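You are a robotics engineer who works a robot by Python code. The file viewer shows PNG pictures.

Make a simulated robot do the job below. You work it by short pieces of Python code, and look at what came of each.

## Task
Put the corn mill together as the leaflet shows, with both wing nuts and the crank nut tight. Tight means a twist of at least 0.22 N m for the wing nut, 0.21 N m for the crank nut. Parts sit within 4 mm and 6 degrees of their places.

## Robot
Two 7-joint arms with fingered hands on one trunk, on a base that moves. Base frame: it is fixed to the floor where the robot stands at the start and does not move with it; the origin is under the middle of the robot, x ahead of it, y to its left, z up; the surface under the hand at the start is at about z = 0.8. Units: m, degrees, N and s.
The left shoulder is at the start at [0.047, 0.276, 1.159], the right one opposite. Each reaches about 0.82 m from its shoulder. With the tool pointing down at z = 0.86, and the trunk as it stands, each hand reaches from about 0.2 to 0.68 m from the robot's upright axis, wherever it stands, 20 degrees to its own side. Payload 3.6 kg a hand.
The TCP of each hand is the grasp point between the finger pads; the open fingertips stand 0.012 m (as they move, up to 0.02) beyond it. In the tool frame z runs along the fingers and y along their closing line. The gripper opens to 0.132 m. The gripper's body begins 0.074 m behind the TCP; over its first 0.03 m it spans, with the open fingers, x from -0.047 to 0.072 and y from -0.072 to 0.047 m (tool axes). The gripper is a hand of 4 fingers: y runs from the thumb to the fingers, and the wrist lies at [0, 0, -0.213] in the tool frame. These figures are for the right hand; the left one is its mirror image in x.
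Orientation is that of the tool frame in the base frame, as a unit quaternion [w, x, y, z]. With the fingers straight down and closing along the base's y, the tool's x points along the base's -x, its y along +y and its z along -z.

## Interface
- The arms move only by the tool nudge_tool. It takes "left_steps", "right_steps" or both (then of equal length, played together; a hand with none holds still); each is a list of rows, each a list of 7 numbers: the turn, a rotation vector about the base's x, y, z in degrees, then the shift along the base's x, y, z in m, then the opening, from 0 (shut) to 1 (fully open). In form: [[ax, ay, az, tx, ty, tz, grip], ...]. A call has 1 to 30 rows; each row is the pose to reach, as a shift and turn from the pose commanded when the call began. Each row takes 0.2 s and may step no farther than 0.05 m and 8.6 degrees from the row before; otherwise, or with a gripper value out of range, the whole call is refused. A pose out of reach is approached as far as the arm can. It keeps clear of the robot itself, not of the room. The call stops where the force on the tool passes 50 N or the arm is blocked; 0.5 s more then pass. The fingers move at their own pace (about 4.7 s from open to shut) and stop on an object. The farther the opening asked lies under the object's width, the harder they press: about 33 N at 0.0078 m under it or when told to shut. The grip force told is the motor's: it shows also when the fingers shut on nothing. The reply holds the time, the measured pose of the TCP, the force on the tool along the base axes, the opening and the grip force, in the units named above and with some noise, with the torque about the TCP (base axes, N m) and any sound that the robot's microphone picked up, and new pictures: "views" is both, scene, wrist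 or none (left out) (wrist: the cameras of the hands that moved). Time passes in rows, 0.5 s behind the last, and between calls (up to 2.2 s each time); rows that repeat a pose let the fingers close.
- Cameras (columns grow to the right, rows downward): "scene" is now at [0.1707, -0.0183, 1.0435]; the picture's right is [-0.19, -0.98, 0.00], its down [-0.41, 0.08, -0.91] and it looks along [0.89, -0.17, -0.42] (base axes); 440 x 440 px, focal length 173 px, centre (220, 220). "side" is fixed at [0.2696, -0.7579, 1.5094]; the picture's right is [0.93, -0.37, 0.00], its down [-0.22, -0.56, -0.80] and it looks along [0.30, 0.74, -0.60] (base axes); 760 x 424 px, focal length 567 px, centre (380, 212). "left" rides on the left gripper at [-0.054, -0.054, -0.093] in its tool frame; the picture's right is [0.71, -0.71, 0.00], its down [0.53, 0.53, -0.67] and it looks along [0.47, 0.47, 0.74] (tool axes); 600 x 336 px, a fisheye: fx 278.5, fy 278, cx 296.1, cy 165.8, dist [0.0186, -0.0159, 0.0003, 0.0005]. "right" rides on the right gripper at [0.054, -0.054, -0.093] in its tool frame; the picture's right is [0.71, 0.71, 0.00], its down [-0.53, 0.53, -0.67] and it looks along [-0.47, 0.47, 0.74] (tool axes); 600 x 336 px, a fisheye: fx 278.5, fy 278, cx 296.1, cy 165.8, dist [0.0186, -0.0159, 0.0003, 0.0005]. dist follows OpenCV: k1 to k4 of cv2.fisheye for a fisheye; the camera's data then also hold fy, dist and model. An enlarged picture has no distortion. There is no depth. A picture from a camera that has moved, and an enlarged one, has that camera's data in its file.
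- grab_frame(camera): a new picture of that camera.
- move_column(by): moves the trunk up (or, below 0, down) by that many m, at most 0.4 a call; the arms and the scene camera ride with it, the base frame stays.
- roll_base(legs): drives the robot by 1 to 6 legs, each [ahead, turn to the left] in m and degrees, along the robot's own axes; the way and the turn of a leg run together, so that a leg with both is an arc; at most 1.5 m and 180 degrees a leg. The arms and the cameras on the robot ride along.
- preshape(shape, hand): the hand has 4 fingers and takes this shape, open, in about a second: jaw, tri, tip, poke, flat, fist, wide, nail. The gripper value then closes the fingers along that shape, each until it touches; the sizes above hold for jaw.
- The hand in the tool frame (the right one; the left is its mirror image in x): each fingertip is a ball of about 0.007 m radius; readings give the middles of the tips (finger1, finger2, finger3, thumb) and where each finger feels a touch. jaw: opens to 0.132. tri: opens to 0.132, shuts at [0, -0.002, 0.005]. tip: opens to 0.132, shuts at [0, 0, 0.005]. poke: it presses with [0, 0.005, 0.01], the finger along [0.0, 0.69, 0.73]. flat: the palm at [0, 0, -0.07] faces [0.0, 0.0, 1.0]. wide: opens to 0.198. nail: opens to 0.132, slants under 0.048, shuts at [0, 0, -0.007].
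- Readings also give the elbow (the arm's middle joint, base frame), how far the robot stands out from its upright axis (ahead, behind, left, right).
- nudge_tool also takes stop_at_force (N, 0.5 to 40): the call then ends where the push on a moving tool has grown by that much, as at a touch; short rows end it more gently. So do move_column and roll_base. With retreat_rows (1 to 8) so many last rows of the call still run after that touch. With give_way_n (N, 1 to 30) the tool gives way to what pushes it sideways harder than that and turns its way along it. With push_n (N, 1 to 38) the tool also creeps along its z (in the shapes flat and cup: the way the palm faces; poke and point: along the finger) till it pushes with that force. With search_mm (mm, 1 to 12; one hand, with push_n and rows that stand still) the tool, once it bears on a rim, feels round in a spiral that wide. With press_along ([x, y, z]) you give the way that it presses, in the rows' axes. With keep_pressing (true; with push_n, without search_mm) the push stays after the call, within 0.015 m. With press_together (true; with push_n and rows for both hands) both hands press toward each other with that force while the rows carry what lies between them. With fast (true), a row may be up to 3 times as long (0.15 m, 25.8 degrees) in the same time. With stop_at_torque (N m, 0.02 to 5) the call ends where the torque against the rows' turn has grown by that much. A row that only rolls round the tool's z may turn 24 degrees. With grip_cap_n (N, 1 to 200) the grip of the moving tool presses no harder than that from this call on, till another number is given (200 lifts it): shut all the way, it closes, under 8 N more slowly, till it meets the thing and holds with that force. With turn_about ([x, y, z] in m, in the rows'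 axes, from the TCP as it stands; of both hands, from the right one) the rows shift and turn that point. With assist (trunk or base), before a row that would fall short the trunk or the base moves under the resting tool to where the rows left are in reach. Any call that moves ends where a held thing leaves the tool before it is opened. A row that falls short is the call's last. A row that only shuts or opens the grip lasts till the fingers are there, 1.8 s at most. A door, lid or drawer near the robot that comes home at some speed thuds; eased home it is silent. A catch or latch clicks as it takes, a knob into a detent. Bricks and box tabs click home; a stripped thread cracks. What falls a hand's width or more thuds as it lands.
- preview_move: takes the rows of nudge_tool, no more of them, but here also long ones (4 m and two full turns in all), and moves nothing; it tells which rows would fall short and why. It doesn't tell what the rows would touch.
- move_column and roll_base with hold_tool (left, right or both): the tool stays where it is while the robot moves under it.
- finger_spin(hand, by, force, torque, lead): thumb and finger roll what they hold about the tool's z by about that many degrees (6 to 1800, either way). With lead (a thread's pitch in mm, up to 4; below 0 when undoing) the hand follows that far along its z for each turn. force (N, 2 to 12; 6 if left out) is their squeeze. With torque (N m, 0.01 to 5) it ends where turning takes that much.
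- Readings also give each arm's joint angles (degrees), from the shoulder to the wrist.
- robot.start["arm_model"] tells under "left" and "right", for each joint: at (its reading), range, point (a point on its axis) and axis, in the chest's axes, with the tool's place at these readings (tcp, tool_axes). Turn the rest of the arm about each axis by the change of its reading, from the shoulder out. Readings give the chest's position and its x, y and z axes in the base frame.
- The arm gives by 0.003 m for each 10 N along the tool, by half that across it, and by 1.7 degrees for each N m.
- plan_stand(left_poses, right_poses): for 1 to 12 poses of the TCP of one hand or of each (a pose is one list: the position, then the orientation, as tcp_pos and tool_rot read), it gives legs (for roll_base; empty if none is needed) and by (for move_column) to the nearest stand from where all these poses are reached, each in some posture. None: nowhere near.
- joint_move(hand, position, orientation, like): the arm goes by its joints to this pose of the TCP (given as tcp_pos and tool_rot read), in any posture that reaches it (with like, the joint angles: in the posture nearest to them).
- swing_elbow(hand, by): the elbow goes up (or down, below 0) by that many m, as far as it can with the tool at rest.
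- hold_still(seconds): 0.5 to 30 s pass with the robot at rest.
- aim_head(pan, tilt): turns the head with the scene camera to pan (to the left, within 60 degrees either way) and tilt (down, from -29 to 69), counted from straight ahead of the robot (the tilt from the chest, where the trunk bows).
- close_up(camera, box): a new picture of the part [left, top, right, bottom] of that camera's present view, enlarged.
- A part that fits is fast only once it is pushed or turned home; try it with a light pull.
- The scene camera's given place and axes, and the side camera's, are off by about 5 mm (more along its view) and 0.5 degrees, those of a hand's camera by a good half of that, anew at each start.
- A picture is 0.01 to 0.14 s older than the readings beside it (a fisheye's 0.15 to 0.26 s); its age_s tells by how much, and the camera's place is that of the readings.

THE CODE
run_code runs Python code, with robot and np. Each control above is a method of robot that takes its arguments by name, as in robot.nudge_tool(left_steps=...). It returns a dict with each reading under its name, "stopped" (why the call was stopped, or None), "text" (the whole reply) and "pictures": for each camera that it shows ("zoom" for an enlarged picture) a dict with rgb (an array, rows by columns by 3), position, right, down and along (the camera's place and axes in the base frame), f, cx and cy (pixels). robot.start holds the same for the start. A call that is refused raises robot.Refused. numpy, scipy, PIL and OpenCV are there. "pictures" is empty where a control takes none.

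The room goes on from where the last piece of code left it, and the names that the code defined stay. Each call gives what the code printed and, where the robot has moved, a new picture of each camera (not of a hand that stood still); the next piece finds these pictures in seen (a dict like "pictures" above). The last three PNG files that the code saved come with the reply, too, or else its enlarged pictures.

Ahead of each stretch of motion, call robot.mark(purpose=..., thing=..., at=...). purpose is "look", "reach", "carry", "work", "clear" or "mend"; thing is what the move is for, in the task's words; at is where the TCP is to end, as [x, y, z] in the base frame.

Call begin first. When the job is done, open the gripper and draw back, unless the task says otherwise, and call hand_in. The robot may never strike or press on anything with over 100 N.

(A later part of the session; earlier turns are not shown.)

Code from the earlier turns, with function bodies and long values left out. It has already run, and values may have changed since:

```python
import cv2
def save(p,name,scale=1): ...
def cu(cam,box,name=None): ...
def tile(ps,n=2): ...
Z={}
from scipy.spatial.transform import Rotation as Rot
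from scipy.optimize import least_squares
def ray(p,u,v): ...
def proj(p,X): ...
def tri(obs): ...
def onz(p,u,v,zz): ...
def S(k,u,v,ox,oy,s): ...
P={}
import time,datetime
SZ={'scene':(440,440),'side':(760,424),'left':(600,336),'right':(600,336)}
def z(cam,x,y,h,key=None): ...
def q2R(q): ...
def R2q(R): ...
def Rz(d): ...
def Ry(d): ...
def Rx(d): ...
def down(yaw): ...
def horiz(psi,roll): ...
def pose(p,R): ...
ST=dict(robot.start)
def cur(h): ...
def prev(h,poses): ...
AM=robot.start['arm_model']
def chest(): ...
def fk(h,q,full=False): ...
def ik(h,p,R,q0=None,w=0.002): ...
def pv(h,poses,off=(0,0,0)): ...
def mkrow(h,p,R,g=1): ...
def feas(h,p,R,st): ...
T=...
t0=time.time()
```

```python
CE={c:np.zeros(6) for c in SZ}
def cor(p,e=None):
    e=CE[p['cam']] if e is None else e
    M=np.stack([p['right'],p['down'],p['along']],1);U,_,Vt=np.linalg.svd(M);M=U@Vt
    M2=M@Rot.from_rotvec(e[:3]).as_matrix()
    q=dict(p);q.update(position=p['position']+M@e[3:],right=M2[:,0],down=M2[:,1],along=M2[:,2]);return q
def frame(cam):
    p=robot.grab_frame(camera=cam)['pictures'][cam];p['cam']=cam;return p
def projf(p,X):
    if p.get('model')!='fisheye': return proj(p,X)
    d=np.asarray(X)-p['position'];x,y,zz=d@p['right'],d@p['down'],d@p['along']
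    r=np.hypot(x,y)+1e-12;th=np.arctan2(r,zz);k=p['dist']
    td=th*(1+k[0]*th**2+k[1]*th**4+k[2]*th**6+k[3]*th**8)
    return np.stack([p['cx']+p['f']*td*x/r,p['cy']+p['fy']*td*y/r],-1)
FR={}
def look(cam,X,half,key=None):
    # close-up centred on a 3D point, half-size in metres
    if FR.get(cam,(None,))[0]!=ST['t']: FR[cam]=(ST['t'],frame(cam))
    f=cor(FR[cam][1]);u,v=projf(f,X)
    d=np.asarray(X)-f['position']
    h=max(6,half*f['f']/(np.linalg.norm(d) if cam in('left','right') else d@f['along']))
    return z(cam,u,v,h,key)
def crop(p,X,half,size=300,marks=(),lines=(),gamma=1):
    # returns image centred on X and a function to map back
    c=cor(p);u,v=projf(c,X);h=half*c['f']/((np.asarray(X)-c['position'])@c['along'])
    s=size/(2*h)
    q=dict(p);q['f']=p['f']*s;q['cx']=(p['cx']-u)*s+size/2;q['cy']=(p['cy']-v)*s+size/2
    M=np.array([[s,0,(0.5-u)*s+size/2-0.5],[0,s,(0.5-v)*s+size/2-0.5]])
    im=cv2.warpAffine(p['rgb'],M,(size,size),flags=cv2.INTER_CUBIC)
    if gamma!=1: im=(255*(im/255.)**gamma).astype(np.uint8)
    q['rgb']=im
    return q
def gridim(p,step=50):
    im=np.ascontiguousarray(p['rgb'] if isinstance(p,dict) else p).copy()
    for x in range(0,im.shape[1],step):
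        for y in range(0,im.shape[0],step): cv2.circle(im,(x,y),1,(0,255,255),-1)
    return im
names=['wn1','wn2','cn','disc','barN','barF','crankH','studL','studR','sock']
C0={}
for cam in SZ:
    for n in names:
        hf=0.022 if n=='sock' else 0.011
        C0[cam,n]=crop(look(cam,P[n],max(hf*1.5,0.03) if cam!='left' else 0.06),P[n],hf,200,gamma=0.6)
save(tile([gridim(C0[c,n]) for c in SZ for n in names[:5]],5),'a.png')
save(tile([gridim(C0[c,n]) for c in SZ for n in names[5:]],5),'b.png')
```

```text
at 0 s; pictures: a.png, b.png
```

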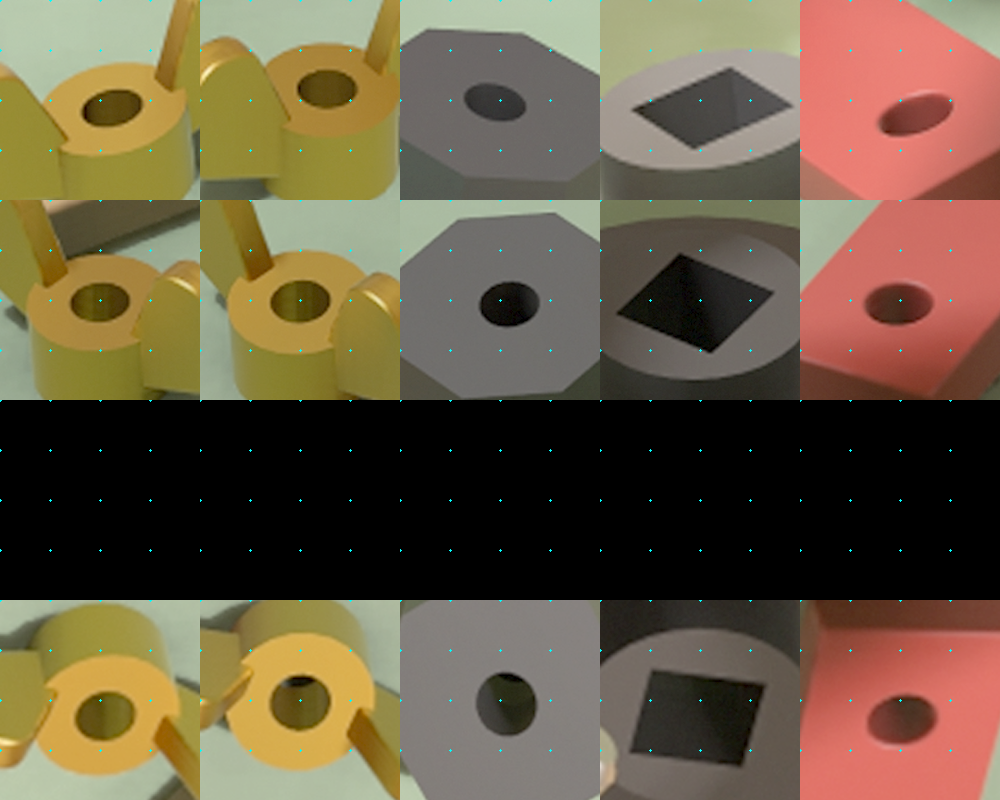

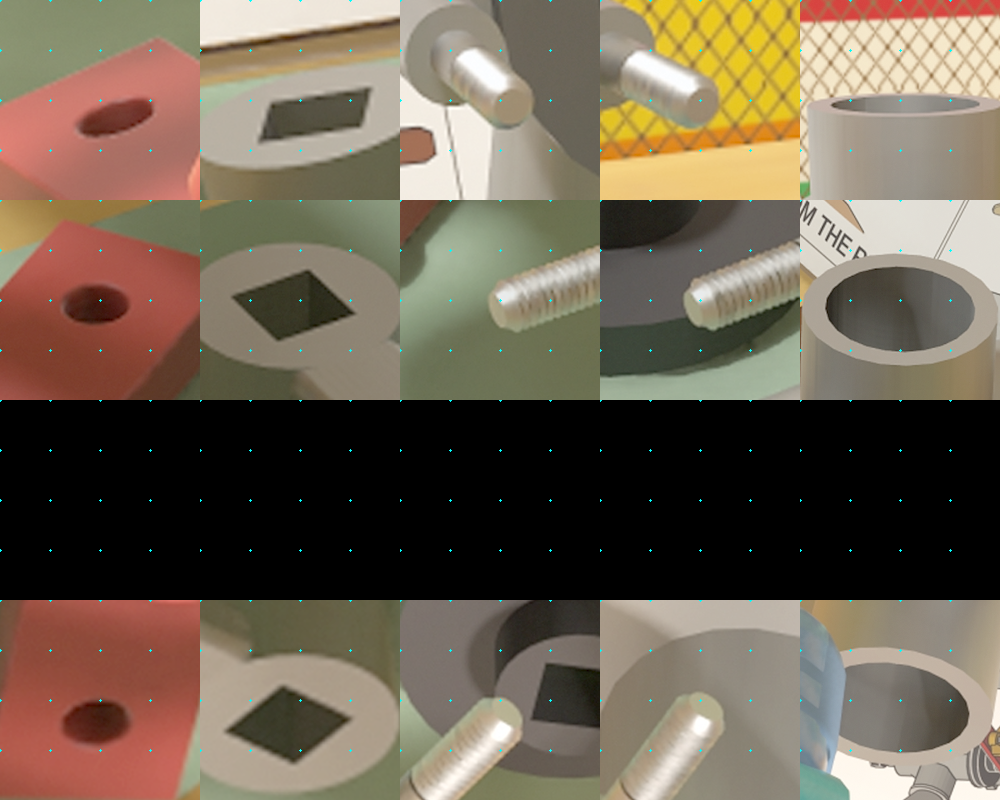

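```python
OBS=[]
def meta(p): return {k:v for k,v in p.items() if k!='rgb'}
def add(p,n,u,v,sz=None,sig=0.0002):
    sz=sz or p['rgb'].shape[0]
    m=meta(p);m.setdefault('t',ST['t'])
    OBS.append((m,n,u%sz,v%sz,sig))
D={'scene':{'wn1':(112,107.5),'wn2':(327,89),'cn':(495,102),'barN':(916,115),'barF':(115,118),'studL':(513,105),'studR':(699,105),'sock':(905,103.5),
 'disc_y':(632,109),'disc_x':(731,67),'disc_-y':(793,105),'disc_-x':(694,150),'crankH_++':(271,101),'crankH_+-':(372,87),'crankH_--':(360,127),'crankH_-+':(258,142)},
'side':{'wn1':(100,303),'wn2':(300.5,303),'cn':(509.5,304),'barN':(899,303),'barF':(96,304),'studL':(497,310),'studR':(693,311),'sock':(900,309),
 'disc_-x':(617,313),'disc_y':(681,253),'disc_x':(774,292),'disc_-y':(711,353),'crankH_-+':(231,296),'crankH_++':(308,269),'crankH_+-':(355,313),'crankH_--':(278,341)},
'right':{'wn1':(106,716),'wn2':(300,703),'cn':(506.5,704),'barN':(902,720),'barF':(96,722),'studL':(504,713),'studR':(705,707),'sock':(899,707),
 'disc_-y':(651,670),'disc_-x':(766,684),'disc_y':(745,767),'disc_x':(630,752),'crankH_+-':(225,731),'crankH_--':(285,684),'crankH_-+':(353,719),'crankH_++':(293,766)}}
for c in D:
    for n,(u,v) in D[c].items(): add(C0[c,n.split('_')[0]],n,u,v)
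# auger corners: top face of big square (end, near/far) and small square
add(Z['s_a1'],'aBn',72/1.5,371/1.5,9999);add(Z['s_a1'],'aBf',101/1.5,277/1.5,9999)
add(Z['r_a1'],'aBn',(1756-900)/1.5,757/1.5,9999);add(Z['r_a1'],'aBf',(1694-900)/1.5,805/1.5,9999)
add(Z['s_a3'],'aSn',434/1.5,(951-660)/1.5,9999);add(Z['s_a3'],'aSf',420/1.5,(896-660)/1.5,9999)
add(Z['r_a1'],'aSn',(1097-900)/1.5,284/1.5,9999);add(Z['r_a1'],'aSf',(1048-900)/1.5,337/1.5,9999)
SAMEZ=[('wn1','wn2'),('barN','barF'),('studL','studR')]
LM={}
def BA(verbose=True):
    ns=sorted({o[1] for o in OBS});cams=list(SZ)
    shots=sorted({(o[0]['cam'],o[0]['t']) for o in OBS if o[0]['cam']!='side'})
    for n in ns:
        if n not in LM: LM[n]=tri([(cor(o[0]),o[2],o[3]) for o in OBS if o[1]==n])[0]
    x0=np.r_[np.concatenate([CE[c] for c in cams]),np.concatenate([LM[n] for n in ns]),np.zeros(6*len(shots))]
    k0=24+3*len(ns)
    def f(x):
        E={c:x[6*i:6*i+6] for i,c in enumerate(cams)};L={n:x[24+3*i:27+3*i] for i,n in enumerate(ns)}
        Sh={s:x[k0+6*i:k0+6*i+6] for i,s in enumerate(shots)}
        r=[]
        for p,n,u,v,sig in OBS:
            c=cor(p,E[p['cam']]+Sh.get((p['cam'],p['t']),0));d=(L[n]-c['position'])@c['along']
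            r+=list((proj(c,L[n])-[u,v])*d/c['f']/sig)
        for c in cams:
            k=1 if c in('scene','side') else 0.6
            r+=list(E[c][:3]/np.radians(0.4*k))+list(E[c][3:]/(np.array([0.004,0.004,0.006])*k))
        for s in shots: r+=list(Sh[s][:3]/np.radians(0.05))+list(Sh[s][3:]/0.0003)
        for a,b in SAMEZ: r.append((L[a][2]-L[b][2])/0.0001)
        return np.array(r)
    s=least_squares(f,x0,x_scale=0.001)
    for i,c in enumerate(cams): CE[c]=s.x[6*i:6*i+6]
    for i,n in enumerate(ns): LM[n]=s.x[24+3*i:27+3*i]
    sd=np.sqrt(np.diag(np.linalg.inv(s.jac.T@s.jac)))
    res=s.fun[:2*len(OBS)].reshape(-1,2)
    print('rms',np.sqrt((res**2).mean()),'outl',[(OBS[i][0]['cam'],OBS[i][1],res[i].round(1)) for i in range(len(OBS)) if abs(res[i]).max()>2.5])
    for c in cams: print(c,np.degrees(CE[c][:3]).round(2),(CE[c][3:]*1000).round(1))
    if verbose:
        for i,n in enumerate(ns): print(n,LM[n],(sd[24+3*i:27+3*i]*1000).round(1))
BA()
```

```text
rms 0.5657120982882464 outl [('right', 'sock', array([-2.7,  0.5]))]
scene [0.03 0.19 0.34] [-0.9 -1.5 -1.4]
side [-0.16  0.3  -0.23] [-5.5 -4.  -1.9]
left [-0. -0. -0.] [-0. -0.  0.]
right [ 0.04  0.23 -0.22] [-2.2 -1.4  3.1]
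aBf [0.3916 0.129  0.831 ] [2.9 3.8 3.7]
aBn [0.3806 0.1274 0.8305] [2.9 3.8 3.7]
aSf [ 0.413  -0.0041  0.8298] [2.8 3.  3.7]
aSn [ 0.4039 -0.0057  0.8294] [2.8 2.9 3.7]
barF [0.5545 0.1648 0.8165] [3.6 4.2 3.9]
barN [0.4934 0.1067 0.8165] [3.2 3.7 3.9]
cn [ 0.422  -0.1691  0.8284] [2.7 2.3 3.7]
crankH_++ [0.6341 0.1677 0.8229] [4.1 4.3 3.9]
crankH_+- [0.6356 0.1578 0.8229] [4.  4.2 3.9]
crankH_-+ [0.6243 0.1662 0.8228] [4.  4.2 3.9]
crankH_-- [0.6259 0.1564 0.8227] [4.  4.2 3.9]
disc_-x [0.5483 0.0307 0.8289] [3.4 3.3 3.8]
disc_-y [0.5555 0.0204 0.8291] [3.4 3.2 3.8]
disc_x [0.5656 0.0276 0.8291] [3.5 3.3 3.8]
disc_y [0.5584 0.0379 0.8291] [3.4 3.3 3.8]
sock [ 0.5908 -0.0847  0.9958] [3.3 2.7 2.9]
studL [ 0.4896 -0.0591  0.9498] [2.9 2.7 3. ]
studR [ 0.5031 -0.142   0.9498] [2.9 2.4 3. ]
wn1 [0.4667 0.0145 0.819 ] [3.  3.1 3.8]
wn2 [ 0.4459 -0.0775  0.819 ] [2.8 2.6 3.8]
at 0 s; pictures: none, as the robot has not moved
```

```python
from scipy.spatial.transform import Slerp
def ikpath(h,way,q0,hd=0,n=6):
    q=np.array(q0,float);p0,Rp=fk(h,q);out=[]
    for name,p,R in way:
        p=Rz(-hd)@np.array(p);R=Rz(-hd)@R
        rv=Rot.from_matrix(R@Rp.T).as_rotvec()
        for k in range(1,n+1):
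            q,e=ik(h,p0+(p-p0)*k/n,Rot.from_rotvec(rv*k/n).as_matrix()@Rp,q)
        p0,Rp=p,R
        print(name,q.round(0),round(e,4),Rz(hd)@fk(h,q,True)[2][3])
    return q
q=ikpath('right',[('a',[0.39,0.11,0.95],down(80)),('aug',[0.388,0.114,0.83],down(144.5)),('ins0',[0.39,-0.118,0.955],down(234.5)),('ins',[0.52,-0.096,0.955],down(234.5)),
 ('disc',[0.557,0.03,0.83],down(170)),('d2',[0.5,0,0.95],down(80)),('h',[0.47,-0.1,0.95],horiz(9.3,-45)),('h',[0.47,-0.1,0.95],horiz(9.3,-135))],ST['right_joint angles'],20)
for r in (0,-45,-90,-135,-180): print(r,horiz(9.3,r)@[0.054,-0.054,0])
```

```text
a [100.  32. -86.  99. -80.  78. 115.] 0.0 [ 0.4376 -0.1699  1.2198]
aug [ 90.  25. -94.  95. -91.  68.  52.] 0.0 [ 0.4385 -0.1506  1.1491]
ins0 [ 97.  75. -92. 136. -82.  73. -47.] 0.0 [ 0.3977 -0.3961  1.2479]
ins [ 95.  67. -93. 106. -78.  75. -70.] 0.0 [ 0.42   -0.3592  1.2353]
disc [ 86.  37. -95.  75. -83.  68.  -7.] 0.0 [ 0.4516 -0.2183  1.1482]
d2 [ 97.  52. -91.  99. -78.  76.  94.] 0.0 [ 0.4431 -0.2765  1.2273]
h [  82.   43. -129.  140. -199.  131.  180.] 0.0 [ 0.4506 -0.2652  1.1241]
h [  82.   43. -129.  140. -198.  131.   90.] 0.0 [ 0.4507 -0.2648  1.1244]
0 [ 0.0087 -0.0533 -0.054 ]
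-45 [ 0.0123 -0.0754  0.    ]
-90 [ 0.0087 -0.0533  0.054 ]
-135 [ 0.     -0.      0.0764]
-180 [-0.0087  0.0533  0.054 ]
at 0 s; pictures: none, as the robot has not moved
```

```python
def ikswivel(h,p,R,sw,q0):
    # sw: elbow angle, 0 = down, + = outward
    sg=-1 if h=='right' else 1
    def f(q):
        pp,RR,ps=fk(h,q,True)
        s,e,w=ps[1],ps[3],ps[5];n=(w-s)/np.linalg.norm(w-s)
        o=np.array([0,sg,0.]);o-=n*(o@n);o/=np.linalg.norm(o);d=np.cross(n,o)*(-sg)
        a=np.degrees(np.arctan2((e-s)@o,(e-s)@d))
        return np.r_[(pp-p)*100,Rot.from_matrix(RR@R.T).as_rotvec()*20,((a-sw+180)%360-180)*0.1]
    s=least_squares(f,q0);return s.x,s.cost
def scan(h,p,R,hd,dz=0,sws=(150,130,110,90,70,50,30,10)):
    p=Rz(-hd)@np.array(p)-[0,0,dz];R=Rz(-hd)@R;q=np.array(ST[h+'_joint angles']);rg=np.array(AM[h]['range'])
    for sw in sws:
        q,c=ikswivel(h,p,R,sw,q);qq=(q+180)%360-180
        print('  ',sw,qq.round(0),'OK' if c<1e-3 and ((qq>rg[:,0])&(qq<rg[:,1]))[:6].all() else '--',(Rz(hd)@fk(h,q,True)[2][3]+[0,0,dz]).round(2))
for hd,dz in [(15,0),(15,0.08)]:
    print(hd,dz,'horiz');scan('right',[0.47,-0.1,0.95],horiz(9.3,-135),hd,dz)
print('bar');scan('right',[0.524,0.136,0.83],down(90),15,0,(130,110,90,70,50))
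print('wn2');scan('right',[0.446,-0.078,0.83],down(90),15,0,(130,110,90,70,50))
```

```text
15 0 horiz
   150 [  90.   36. -132.  136.  169.  127.   98.] -- [ 0.43 -0.25  1.15]
   130 [  75.   46. -117.  137.  152.  120.   76.] -- [ 0.42 -0.33  1.1 ]
   110 [ 56.  51. -97. 137. 140. 110.  58.] OK [ 0.38 -0.39  1.03]
   90 [ 36.  50. -76. 137. 133.  96.  44.] OK [ 0.32 -0.42  0.97]
   70 [ 18.  43. -57. 137. 128.  82.  32.] OK [ 0.25 -0.42  0.91]
   50 [  4.  31. -43. 136. 126.  67.  20.] OK [ 0.17 -0.4   0.86]
   30 [ -6.  17. -32. 135. 128.  51.   7.] OK [ 0.1  -0.35  0.83]
   10 [-14.   1. -24. 135. 135.  37. -11.] OK [ 0.04 -0.28  0.83]
15 0.08 horiz
   150 [  78.   31. -134.  123.  163.  125.   99.] -- [ 0.42 -0.25  1.16]
   130 [  64.   41. -118.  123.  146.  117.   80.] -- [ 0.4  -0.33  1.12]
   110 [ 47.  46. -99. 124. 133. 105.  65.] OK [ 0.35 -0.38  1.07]
   90 [ 29.  46. -79. 124. 124.  90.  53.] OK [ 0.29 -0.41  1.02]
   70 [ 12.  40. -60. 123. 118.  74.  44.] OK [ 0.21 -0.42  0.97]
   50 [ -1.  30. -45. 123. 114.  58.  35.] OK [ 0.14 -0.4   0.94]
   30 [-11.  16. -33. 122. 111.  41.  26.] OK [ 0.07 -0.35  0.92]
   10 [-19.   1. -23. 122. 113.  24.  14.] OK [ 0.01 -0.28  0.92]
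bar
   130 [  96.    8. -108.   46.  -63.   66.   65.] OK [ 0.39 -0.1   1.15]
   110 [ 89.   9. -90.  46. -82.  74.  68.] OK [ 0.39 -0.11  1.12]
   90 [  82.    8.  -73.   46. -100.   82.   68.] OK [ 0.39 -0.12  1.09]
   70 [  75.    5.  -56.   46. -118.   90.   65.] OK [ 0.38 -0.11  1.06]
   50 [  70.   -1.  -38.   45. -136.   96.   60.] OK [ 0.36 -0.1   1.03]
wn2
   130 [  99.   49. -116.  110.  -87.   51.   91.] OK [ 0.42 -0.3   1.22]
   110 [ 82.  53. -93. 111. -96.  68.  90.] OK [ 0.42 -0.34  1.15]
   90 [  64.   50.  -70.  110. -105.   85.   87.] OK [ 0.4  -0.36  1.08]
   70 [  49.   42.  -50.  110. -116.  101.   81.] OK [ 0.38 -0.36  1.  ]
   50 [  38.   30.  -34.  109. -129.  115.   71.] -- [ 0.34 -0.32  0.94]
at 0 s; pictures: none, as the robot has not moved
```

```python
GR={'left':1.0,'right':1.0}
LOG=[]
def upd(r,show=('right',)):
    for k,v in r.items():
        if k not in('pictures',): ST[k]=v
    LOG.append({k:v for k,v in r.items() if k!='pictures'})
    keys=set(ST.keys())
    ex=[l for l in r['text'].split('\n') if l.split(':')[0] not in robot.start]
    print('t',r['t'],'stopped:',r['stopped'],'|',' / '.join(ex))
    for h in show:
        p,R=cur(h)
        print(' ',h,p,'z',R[:,2].round(3),'x',R[:,0].round(3),'F',r[h+'_ft_force'],'T',r[h+'_ft_torque'],'w',r[h+'_width'],'g',r[h+'_gripper_force'],'q',r[h+'_joint angles'])
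    return r
robot.mark(purpose='reach',thing='auger',at=[0.388,0.114,0.83])
r=upd(robot.roll_base(legs=[[0,18]]),('left','right'))
print(r['text'])
```

```text
t 1.7 stopped: None | 
  left [0.3349 0.2424 1.1131] z [ 0.  0. -1.] x [-0.95  -0.312 -0.   ] F [0.4, 0.1, 0.2] T [0.02, 0.02, 0.03] w 0.1318 g 0.1 q [94.3, 48.8, -53.3, 105.5, -72.6, 108.7, -8.8]
  right [ 0.4183 -0.0667  1.1132] z [ 0.  0. -1.] x [-0.95  -0.312 -0.   ] F [0.2, 0.1, 0.1] T [0.0, -0.03, 0.03] w 0.1319 g 0.0 q [110.3, 63.6, -76.7, 112.4, -61.6, 92.6, 163.0]
t: 1.7
left_tcp_pos: [0.3349, 0.2424, 1.1131]
left_tool_rot: [0.0, -0.158, 0.987, 0.0]
left_ft_force: [0.4, 0.1, 0.2]
left_ft_torque: [0.02, 0.02, 0.03]
left_width: 0.1318
left_gripper_force: 0.1
left_shape: jaw
left_fingertips: [[-0.0739, 0.0003, 0.0056], [-0.0003, 0.0731, 0.0052], [0.0735, -0.0004, 0.0051], [0.0007, -0.0732, 0.0044]]
left_joint angles: [94.3, 48.8, -53.3, 105.5, -72.6, 108.7, -8.8]
left_elbow: [0.1859, 0.4707, 1.2264]
right_tcp_pos: [0.4183, -0.0667, 1.1132]
right_tool_rot: [0.0, -0.158, 0.987, 0.0]
right_ft_force: [0.2, 0.1, 0.1]
right_ft_torque: [0.0, -0.03, 0.03]
right_width: 0.1319
right_gripper_force: 0.0
right_shape: jaw
right_fingertips: [[0.0722, -0.0005, 0.0056], [0.0004, 0.0714, 0.0057], [-0.0725, -0.0002, 0.0052], [-0.0001, -0.073, 0.0049]]
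right_joint angles: [110.3, 63.6, -76.7, 112.4, -61.6, 92.6, 163.0]
right_elbow: [0.3966, -0.3531, 1.3014]
trunk travel left (down, up): [-0.415, 0.261]
robot x, y, heading: [0.0034, -0.0177, 18.4]
stands out: [0.477, 0.253, 0.468, 0.51]
chest position: [0.0107, -0.0122, 1.137]
chest axes: [[0.9494, 0.3123, -0.0335], [-0.3125, 0.9499, -0.0001], [0.0318, 0.0105, 0.9994]]
head pan, tilt: [-11.0, 25.0]
at 2 s; pictures: scene, right, left, side
```

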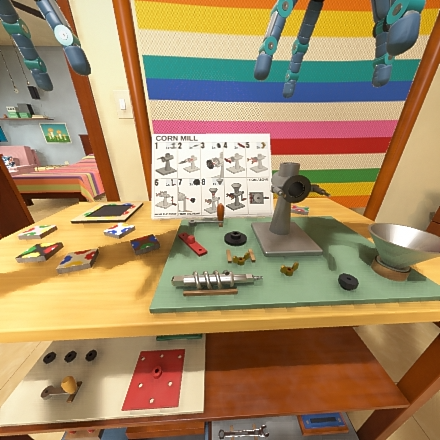

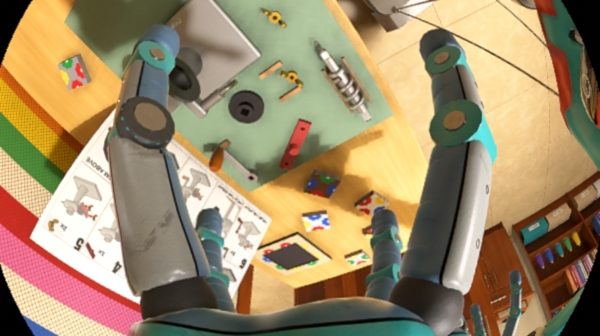

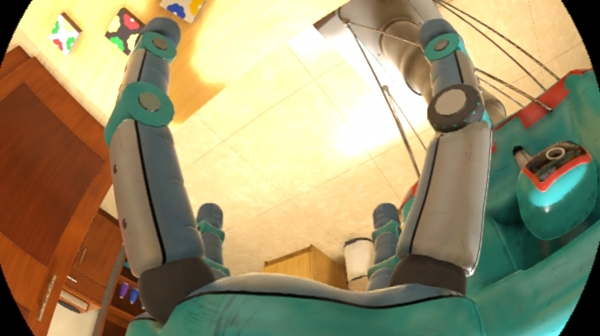

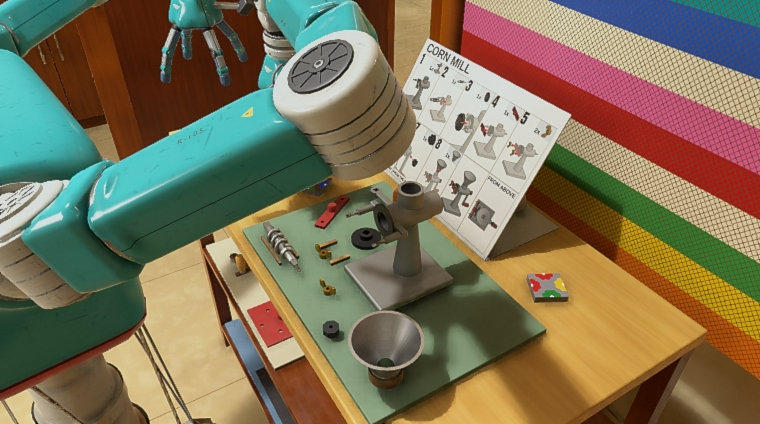

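```python
def blob(q,rad):
    g=cv2.GaussianBlur(q['rgb'].astype(np.float32).max(2),(0,0),1.5);n=g.shape[0]
    dog=cv2.GaussianBlur(g,(0,0),rad*0.45)/cv2.GaussianBlur(g,(0,0),rad*0.9)
    yy,xx=np.mgrid[:n,:n];m=np.hypot(xx-n/2,yy-n/2)<n*0.27
    i=np.argmin(np.where(m,dog,9));y,x=divmod(i,n)
    for it in range(2):
        rr=np.hypot(xx-x,yy-y)
        lo=np.percentile(g[rr<rad*0.5],85);hi=np.median(g[(rr>rad*1.25)&(rr<rad*1.6)])
        b=((g<(lo+hi)/2)&(rr<rad*1.8)).astype(np.uint8)
        k,lab=cv2.connectedComponents(b);c=(lab==lab[int(y),int(x)]).astype(np.uint8)
        cn=cv2.convexHull(max(cv2.findContours(c,cv2.RETR_EXTERNAL,cv2.CHAIN_APPROX_NONE)[0],key=cv2.contourArea))
        M=cv2.moments(cn);x,y=M['m10']/max(M['m00'],1e-6),M['m01']/max(M['m00'],1e-6)
    return x+0.5,y+0.5,cn
LM['disc']=np.mean([LM[n] for n in LM if n.startswith('disc_')],0)
LM['crankH']=np.mean([LM[n] for n in LM if n.startswith('crankH_')],0)
for c in D:
    for n in('disc','crankH'):
        uv=np.mean([np.array(v)%200 for k,v in D[c].items() if k.startswith(n+'_')],0);add(C0[c,n],n,*uv)
RAD={'wn1':.0033,'wn2':.0033,'cn':.0033,'barN':.0038,'barF':.0038,'disc':.0068,'crankH':.0056}
PEND=[]
def chk(items,name='a.png',n=7):
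    global PEND
    PEND=[];ims=[]
    for cam,nm in items:
        hf=0.024 if nm in('sock','bore') else 0.014 if nm in('disc','crankH') else 0.011
        q=crop(look(cam,LM[nm],0.03),LM[nm],hf,200,gamma=0.6);im=gridim(q);u=v=None
        if nm in RAD:
            try:
                u,v,cn=blob(q,RAD[nm]/hf*100);cv2.drawContours(im,[cn],0,(0,255,0),1)
            except Exception as e: pass
        cv2.putText(im,'%d %s'%(len(PEND),nm),(2,12),0,0.45,(255,255,255),1)
        PEND.append([q,nm,u,v]);ims.append(im)
    save(tile(ims,min(n,len(ims))),name)
def accept(skip=(),man={}):
    for i,(q,nm,u,v) in enumerate(PEND):
        if i in man: u,v=man[i]
        if i in skip or u is None: continue
        add(q,nm,u,v)
chk([(c,n) for c in('scene','right') for n in RAD])
save(z('side',283,247,36,'d_a2'),'b.png',2)
save(z('right',342,80,45,'r_a2'),'c.png',2)
```

```text
code17:4: RuntimeWarning: invalid value encountered in divide
  dog=cv2.GaussianBlur(g,(0,0),rad*0.45)/cv2.GaussianBlur(g,(0,0),rad*0.9)
at 2 s; pictures: a.png, b.png, c.png
```

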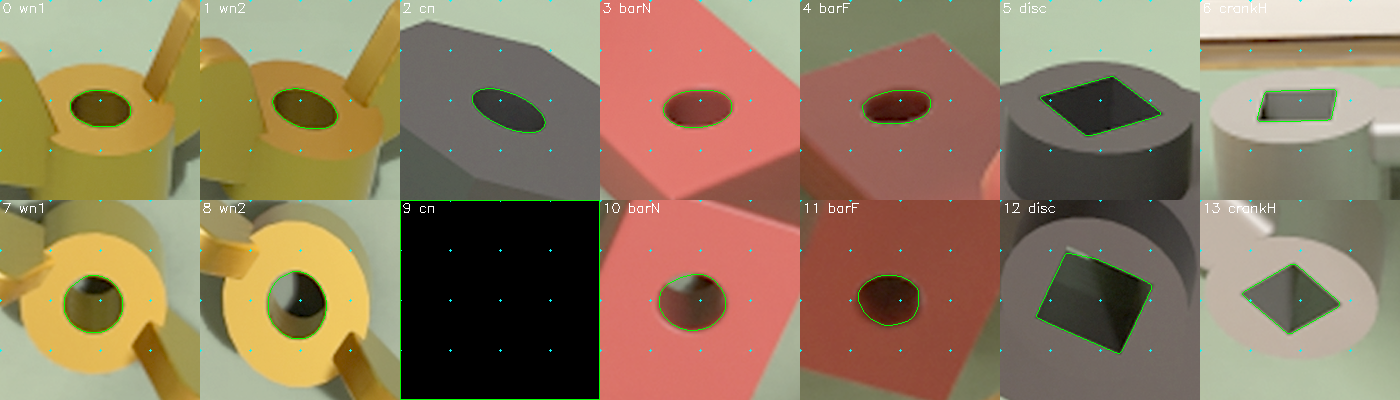

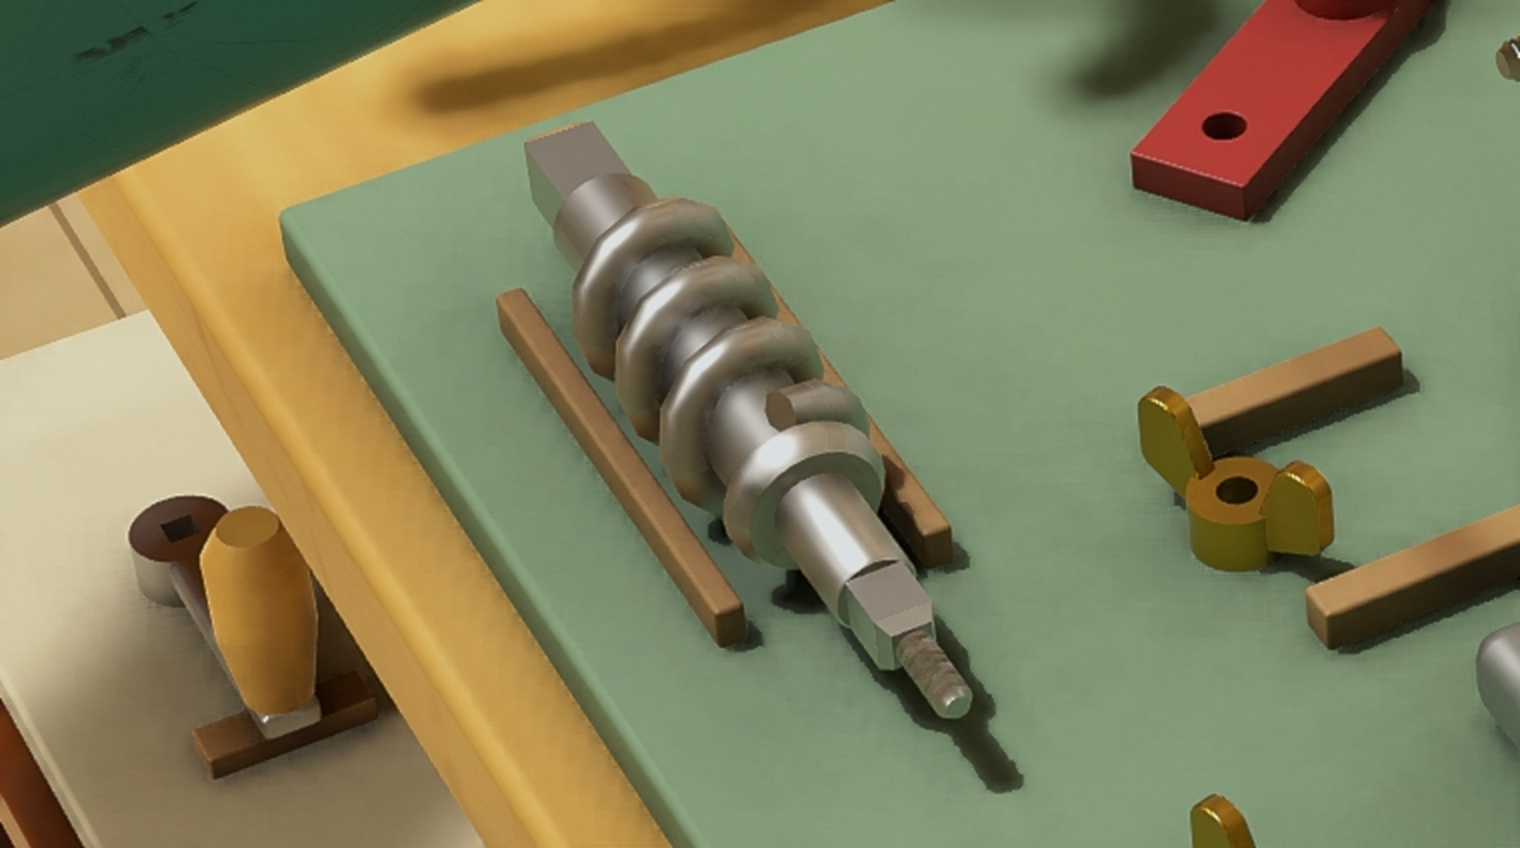

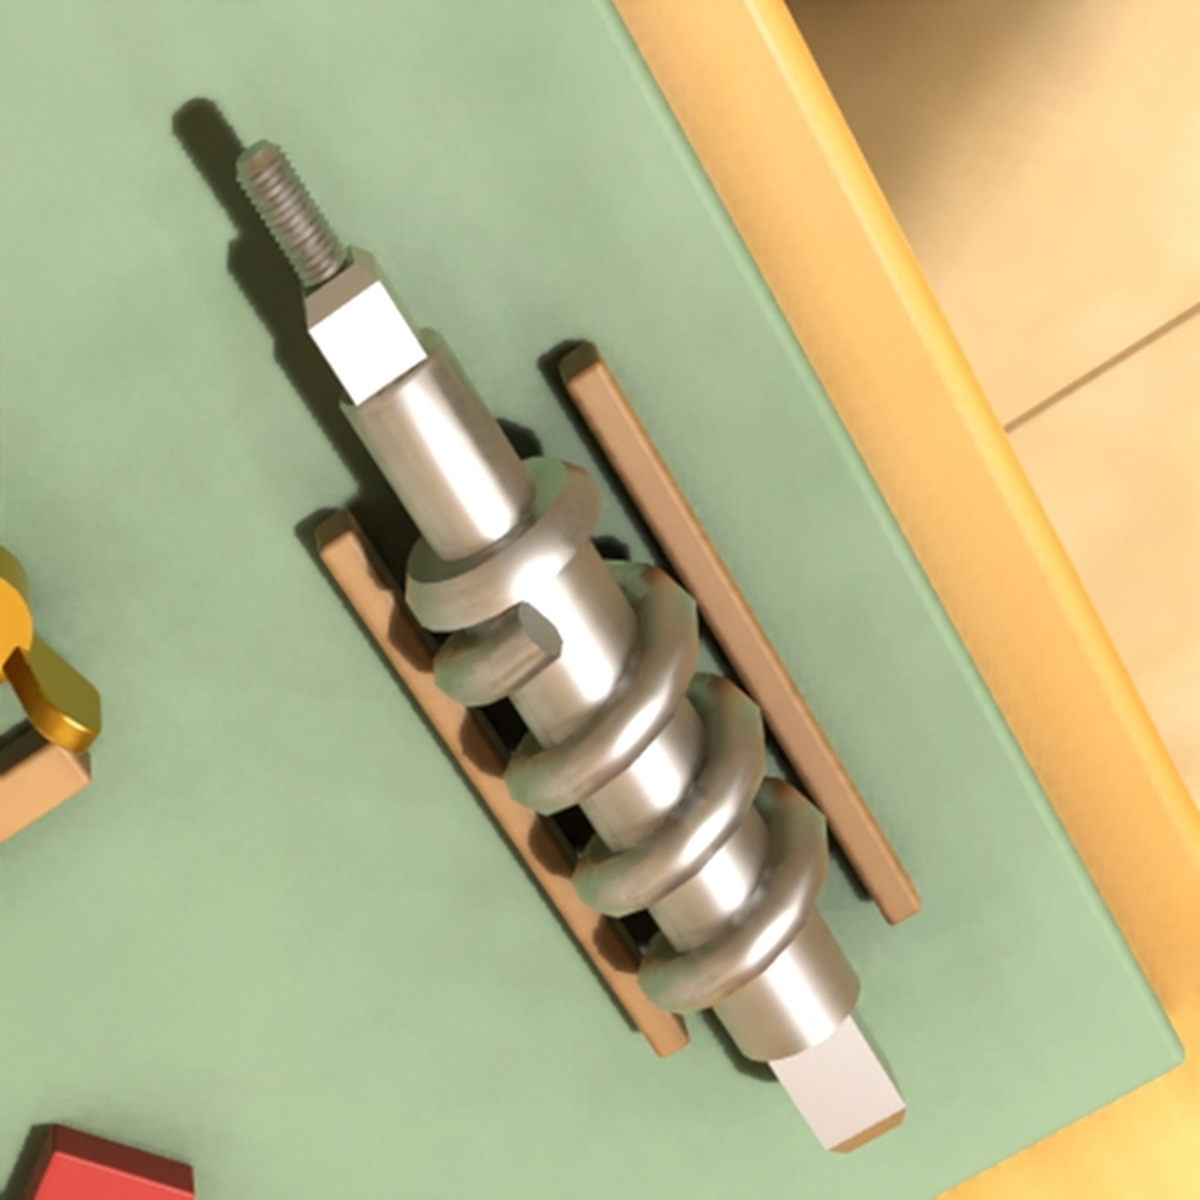

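```python
accept(skip=(9,))
for n,u,v in [('aBn',528,146),('aBf',594,123),('aSn',877,626),('aSf',932,604),('aT',956,707)]: add(Z['d_a2'],n,u/2,v/2,9999)
for n,u,v in [('aBn',906,1107),('aBf',829,1149),('aSn',381,281),('aSf',308,331),('aT',254,153)]: add(Z['r_a2'],n,u/2,v/2,9999)
BA()
ad=(LM['aSn']+LM['aSf'])/2-(LM['aBn']+LM['aBf'])/2;ad[2]=0;ad/=np.linalg.norm(ad);al=np.cross([0,0,1],ad)
A0=(LM['aBn']+LM['aBf'])/2-0.002*ad-[0,0,0.0058]
print(A0,ad,np.degrees(np.arctan2(ad[1],ad[0])),'tip',(LM['aT']-A0)@ad,(LM['aT']-A0)@al,(LM['aT']-A0)[2])
def sl(X): return np.array([(X-A0)@ad,(X-A0)@al,(X-A0)[2]])
c=cor(Z['r_a2'])
for n,u,v,dz in [('helix far',640,985,0),('helix near',826,815,0),('collar far',407,595,0),('collar near',600,485,0),('core start',820,1040,0.008),('j end',392,380,0.005)]:
    print(n,sl(onz(c,u/2,v/2,A0[2]+dz)))
print('rail near end',sl(tri([(c,905/2,915/2),(cor(Z['d_a2']),510/2,293/2)])[0]),'rail far',sl(tri([(c,336/2,540/2),(cor(Z['d_a2']),936/2,530/2)])[0]))
```

```text
rms 0.7519221489376426 outl [('side', 'sock', array([-2.6,  0.2])), ('right', 'sock', array([-3.2,  0.8]))]
scene [0.24 0.15 0.18] [-2.6  0.5 -0.6]
side [-0.24  0.44 -0.27] [-6.5 -5.9 -5.8]
left [0. 0. 0.] [0. 0. 0.]
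right [-0.06  0.03 -0.4 ] [-0.8 -1.3  3.8]
aBf [0.3936 0.1318 0.8276] [1.7 1.3 2.9]
aBn [0.3822 0.13   0.8273] [1.7 1.3 2.9]
aSf [ 0.4148 -0.0024  0.827 ] [1.8 1.1 2.8]
aSn [ 0.4055 -0.0039  0.8267] [1.7 1.1 2.8]
aT [ 0.4129 -0.0216  0.8225] [1.7 1.1 2.9]
barF [0.5574 0.1679 0.8136] [2.5 1.7 2.9]
barN [0.4957 0.1093 0.8136] [2.2 1.4 2.9]
cn [ 0.4234 -0.1682  0.8266] [1.8 1.4 2.8]
crankH [0.6333 0.165  0.8203] [2.9 1.9 3. ]
crankH_++ [0.6376 0.1709 0.8203] [2.9 2.  3. ]
crankH_+- [0.6391 0.161  0.8202] [2.9 1.9 3. ]
crankH_-+ [0.6277 0.1693 0.8201] [2.9 1.9 3. ]
crankH_-- [0.6293 0.1595 0.8201] [2.9 1.9 3. ]
disc [0.5594 0.0311 0.8271] [2.5 1.5 2.9]
disc_-x [0.5508 0.0328 0.8267] [2.4 1.5 2.9]
disc_-y [0.5581 0.0224 0.8268] [2.4 1.5 2.9]
disc_x [0.5682 0.0297 0.8269] [2.5 1.5 2.9]
disc_y [0.561  0.04   0.8268] [2.5 1.5 2.9]
sock [ 0.5932 -0.0828  0.9948] [2.5 1.6 2.5]
studL [ 0.4912 -0.0573  0.9484] [2.  1.3 2.5]
studR [ 0.5048 -0.1406  0.9484] [2.1 1.5 2.5]
wn1 [0.4686 0.0163 0.8168] [2.  1.2 2.9]
wn2 [ 0.4476 -0.0762  0.8168] [1.9 1.2 2.8]
[0.3876 0.1329 0.8216] [ 0.1636 -0.9865  0.    ] -80.58258338065353 tip 0.15648748430182105 -0.00027365898292264435 0.0009042285003957318
helix far [0.0366 0.0157 0.    ]
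helix near [ 0.0445 -0.0159  0.    ]
collar far [0.1019 0.0129 0.    ]
collar near [ 0.0999 -0.0132  0.    ]
core start [ 0.0198 -0.0012  0.008 ]
j end [0.1272 0.     0.005 ]
rail near end [ 0.0202 -0.0176 -0.008 ] rail far [ 0.1102  0.0173 -0.0069]
at 2 s; pictures: none, as the robot has not moved
```

```python
def RV(v): return Rot.from_rotvec(np.asarray(v,float),degrees=True).as_matrix()
def rvof(R): return Rot.from_matrix(R).as_rotvec(degrees=True)
def dense(h,way,blend=0.35,start=None):
    # way: list of (p,R); corner-rounded dense path
    pts=[start or cur(h)]+[(np.array(p,float),R) for p,R in way]
    def lerp(a,b,t): return (a[0]+(b[0]-a[0])*t,RV(rvof(b[1]@a[1].T)*t)@a[1])
    out=[];last=pts[0]
    for i in range(1,len(pts)):
        if i<len(pts)-1:
            a=lerp(pts[i],pts[i-1],blend);b=lerp(pts[i],pts[i+1],blend)
            out+=[lerp(last,a,t) for t in np.linspace(0,1,30,endpoint=False)]
            out+=[lerp(lerp(a,pts[i],t),lerp(pts[i],b,t),t) for t in np.linspace(0,1,30,endpoint=False)];last=b
        else: out+=[lerp(last,pts[i],t) for t in np.linspace(0,1,30)]
    return out,lerp
def timed(h,way,v=0.04,w=7.5,n=None,blend=0.35,start=None,ramp=2):
    d,lerp=dense(h,way,blend,start)
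    c=np.r_[0,np.cumsum([max(np.linalg.norm(b[0]-a[0])/v,np.linalg.norm(rvof(b[1]@a[1].T))/w,1e-9) for a,b in zip(d,d[1:])])]
    n=n or int(np.ceil(c[-1]+ramp))
    sp=np.minimum(1,np.minimum(np.arange(1,n+1),np.arange(n,0,-1))/(ramp+1));s=np.cumsum(sp)/sp.sum()*c[-1]
    out=[]
    for x in np.interp(s,c,np.arange(len(c))):
        i=min(int(x),len(d)-2);out.append(lerp(d[i],d[i+1],x-i))
    return out
def torows(ps,ref,gs):
    rows=[];last=np.zeros(3)
    for (p,R),g in zip(ps,gs):
        v=rvof(R@ref[1].T);a=np.linalg.norm(v)
        if a>1e-6:
            v=min([v,v*(a-360)/a,v*(a+360)/a],key=lambda x:np.linalg.norm(x-last))
        last=v;rows.append([round(float(x),3) for x in v]+[round(float(x),5) for x in p-ref[0]]+[round(float(g),4)])
    return rows
def go(ways,grip={},dry=False,v=0.04,w=7.5,blend=0.35,**kw):
    n=max(len(timed(h,ways[h],v,w,None,blend)) for h in ways)
    ps={h:timed(h,ways[h],v,w,n,blend) for h in ways};g={h:grip.get(h,GR[h]) for h in ways}
    ref={h:cur(h) for h in ways}
    if dry:
        idx=np.unique(np.linspace(0,n-1,min(n,30)).round().astype(int))
        t=robot.preview_move(**{h+'_steps':torows([ps[h][i] for i in idx],ref[h],[g[h]]*len(idx)) for h in ways})['text']
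        t=' / '.join(l for l in t.split('\n') if 'fingertips at the last' not in l);print(n,'rows:',t[:500]);return t.startswith('every')
    nc=int(np.ceil(n/30));per=int(np.ceil(n/nc))
    for k in range(0,n,per):
        r=robot.nudge_tool(**{h+'_steps':torows(ps[h][k:k+per],ref[h],[g[h]]*per) for h in ways},**kw)
        GR.update(g);upd(r,tuple(ways))
        ref={h:ps[h][k:k+per][-1] for h in ways}
        if r['stopped']: break
    return r
W=lambda w:w/0.132
AYAW=np.degrees(np.arctan2(ad[1],ad[0]))
Ga=A0+0.012*ad+[0,0,0.005];Ra=down(AYAW+225)
Lp=np.array([0.40,0.33,1.05]);LR=RV(20*np.cross([0,0,-1],[np.cos(np.radians(-73)),np.sin(np.radians(-73)),0]))@down(152)
ways={'right':[(Ga+[0,-0.03,0.2],down(AYAW+185)),(Ga+[0,0,0.06],Ra)],'left':[(Lp,LR)]}
if go(ways,{'right':W(0.05)},dry=True):
    robot.mark(purpose='reach',thing='auger',at=Ga.tolist())
    go(ways,{'right':W(0.05)})
print(Ga,ST['right_fingertips'],ST['chest position'])
```

```text
20 rows: every row is in reach
t 6.7 stopped: None | left joints allow a turn about the tool's z of: [270.0, -80.0] / right joints allow a turn about the tool's z of: [120.0, -220.0]
  right [0.3896 0.1222 0.8881] z [-0.002  0.001 -1.   ] x [ 0.813 -0.583 -0.002] F [0.5, 0.6, -0.2] T [-0.01, 0.04, 0.01] w 0.0494 g 0.1 q [90.1, 22.1, -82.4, 90.7, -90.4, 80.2, 49.9]
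  left [0.3994 0.3277 1.0512] z [ 0.097 -0.328 -0.94 ] x [ 0.871 -0.428  0.239] F [-0.8, -0.8, -0.7] T [-0.01, 0.02, -0.02] w 0.1318 g 0.1 q [90.5, 65.2, -71.5, 95.5, -64.4, 79.5, 93.3]
[0.3896 0.121  0.8266] [[0.0328, -0.0004, 0.0051], [0.0003, 0.0312, 0.005], [-0.032, 0.0001, 0.0048], [0.0002, -0.0322, 0.005]] [0.0103, -0.0123, 1.1373]
at 7 s; pictures: scene, right, left, side
```

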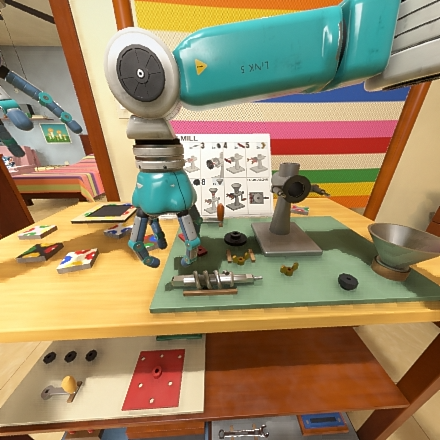

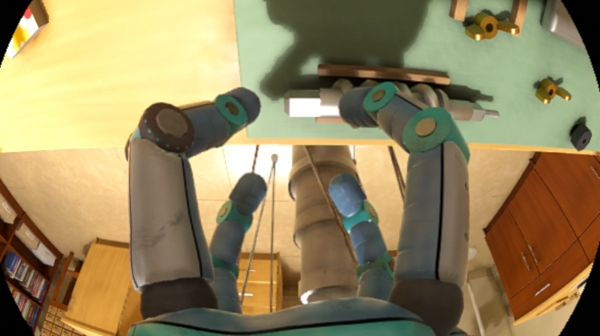

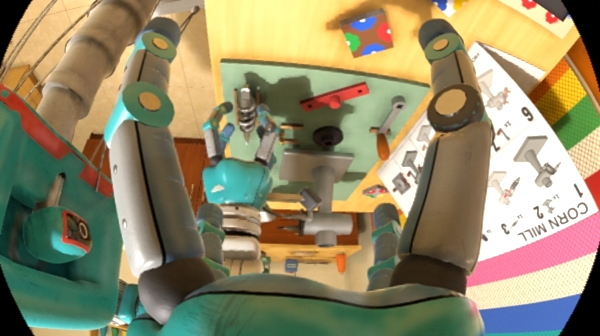

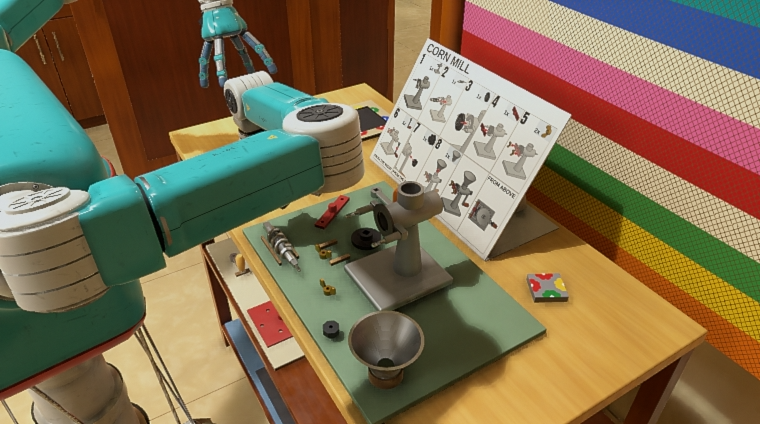

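```python
chk([('left',n) for n in ['wn1','barN','barF','disc','crankH','studL','studR','aBn','aBf','sock']]+[('right',n) for n in ['wn1','wn2','aBn','aBf','aSn','aSf']],n=6)
save(z('left',305,205,45,'l_m1'),'b.png',1.5)
save(z('scene',170,240,50),'c.png',1.5)
```

```text
at 7 s; pictures: a.png, b.png, c.png
```

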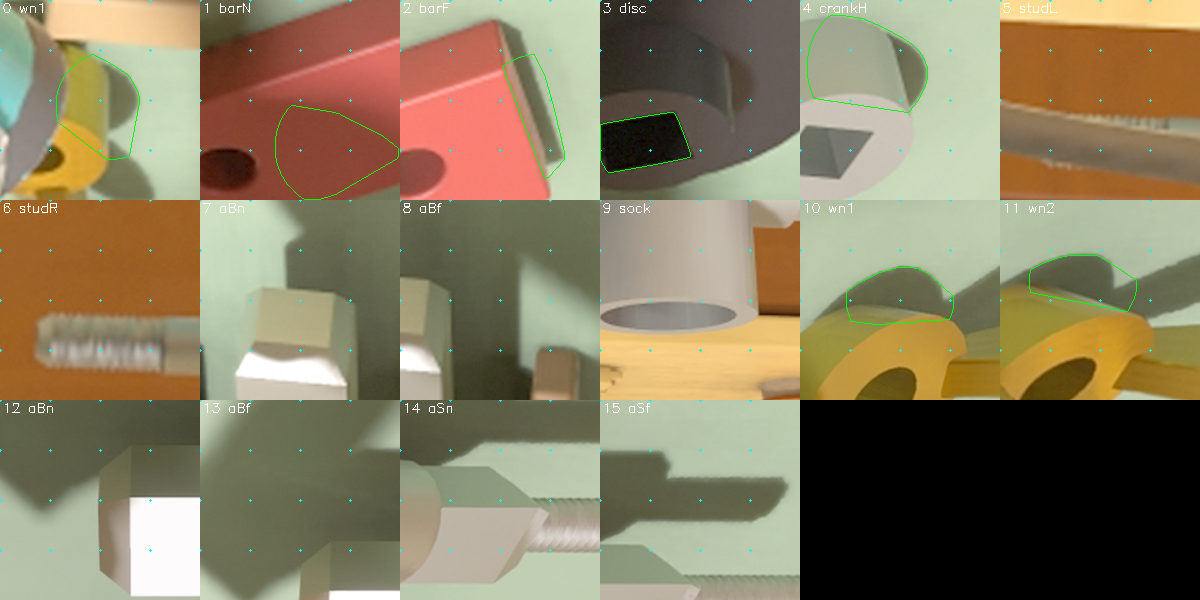

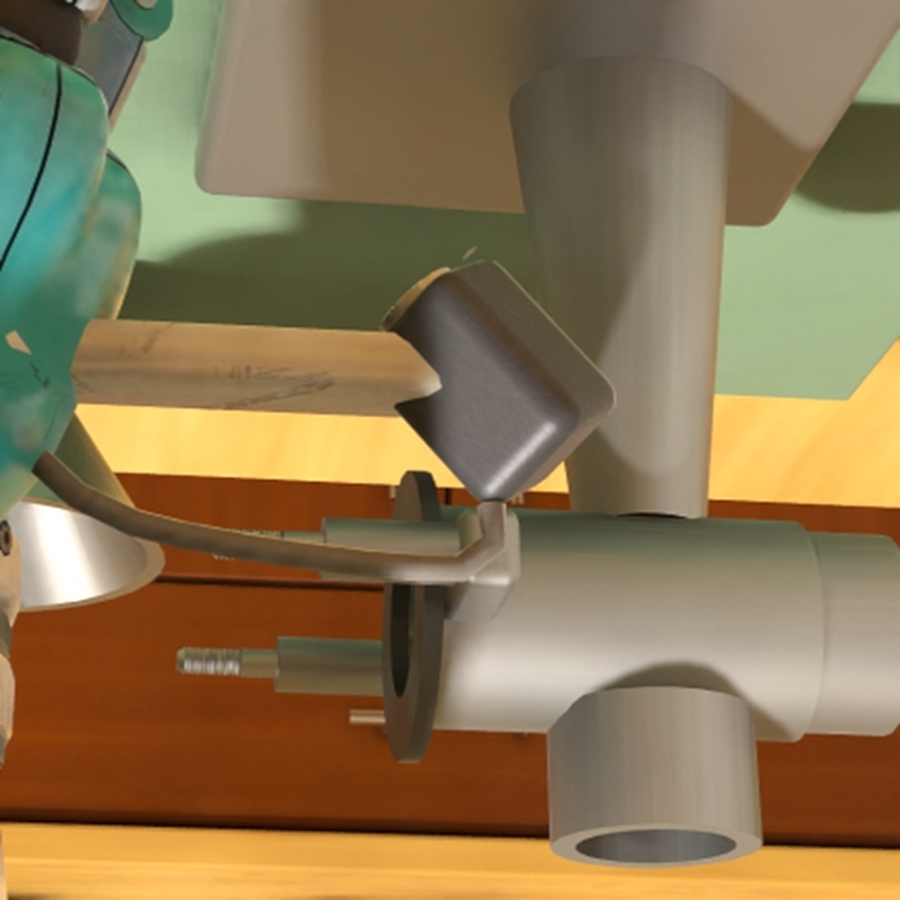

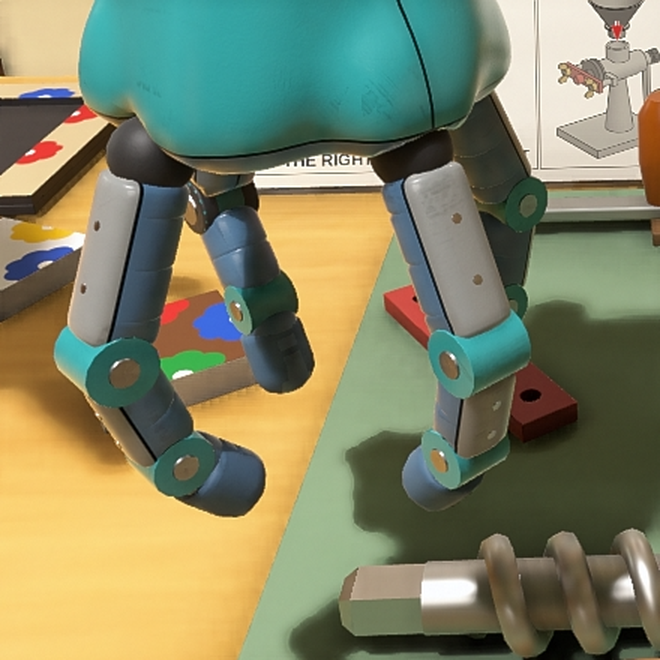

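```python
r=robot.grab_frame(camera='right');print(r['text']);print(meta(r['pictures']['right']));print(meta(seen['right']));print(meta(PEND[12][0]))
p,R=cur('right');print(p+R@[0.054,-0.054,-0.093])
chk([('left',n) for n in ['barN','disc','studR']]+[('right',n) for n in ['wn1','aBn','aSn']],n=6)
```

```text
taken
{'position': array([0.4645, 0.1353, 0.98  ]), 'right': array([ 0.1643, -0.9864, -0.0024]), 'down': array([-0.7334, -0.1238,  0.6684]), 'along': array([-0.6596, -0.1081, -0.7438]), 'f': 278.5, 'cx': 296.1, 'cy': 165.8, 'fy': 278.0, 'dist': array([ 0.0186, -0.0159,  0.0003,  0.0005]), 'model': 'fisheye', 'age_s': 0.233}
{'position': array([0.4645, 0.1353, 0.98  ]), 'right': array([ 0.1643, -0.9864, -0.0024]), 'down': array([-0.7334, -0.1238,  0.6684]), 'along': array([-0.6596, -0.1081, -0.7438]), 'f': 278.5, 'cx': 296.1, 'cy': 165.8, 'fy': 278.0, 'dist': array([ 0.0186, -0.0159,  0.0003,  0.0005]), 'model': 'fisheye', 'age_s': 0.233}
{'position': array([0.4645, 0.1353, 0.98  ]), 'right': array([ 0.1643, -0.9864, -0.0024]), 'down': array([-0.7334, -0.1238,  0.6684]), 'along': array([-0.6596, -0.1081, -0.7438]), 'f': np.float64(1495.9214892872067), 'cx': np.float64(163.48704378761897), 'cy': np.float64(463.67489505750126), 'age_s': 0.233, 'cam': 'right'}
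[0.4651 0.1346 0.981 ]
at 7 s; pictures: a.png
```

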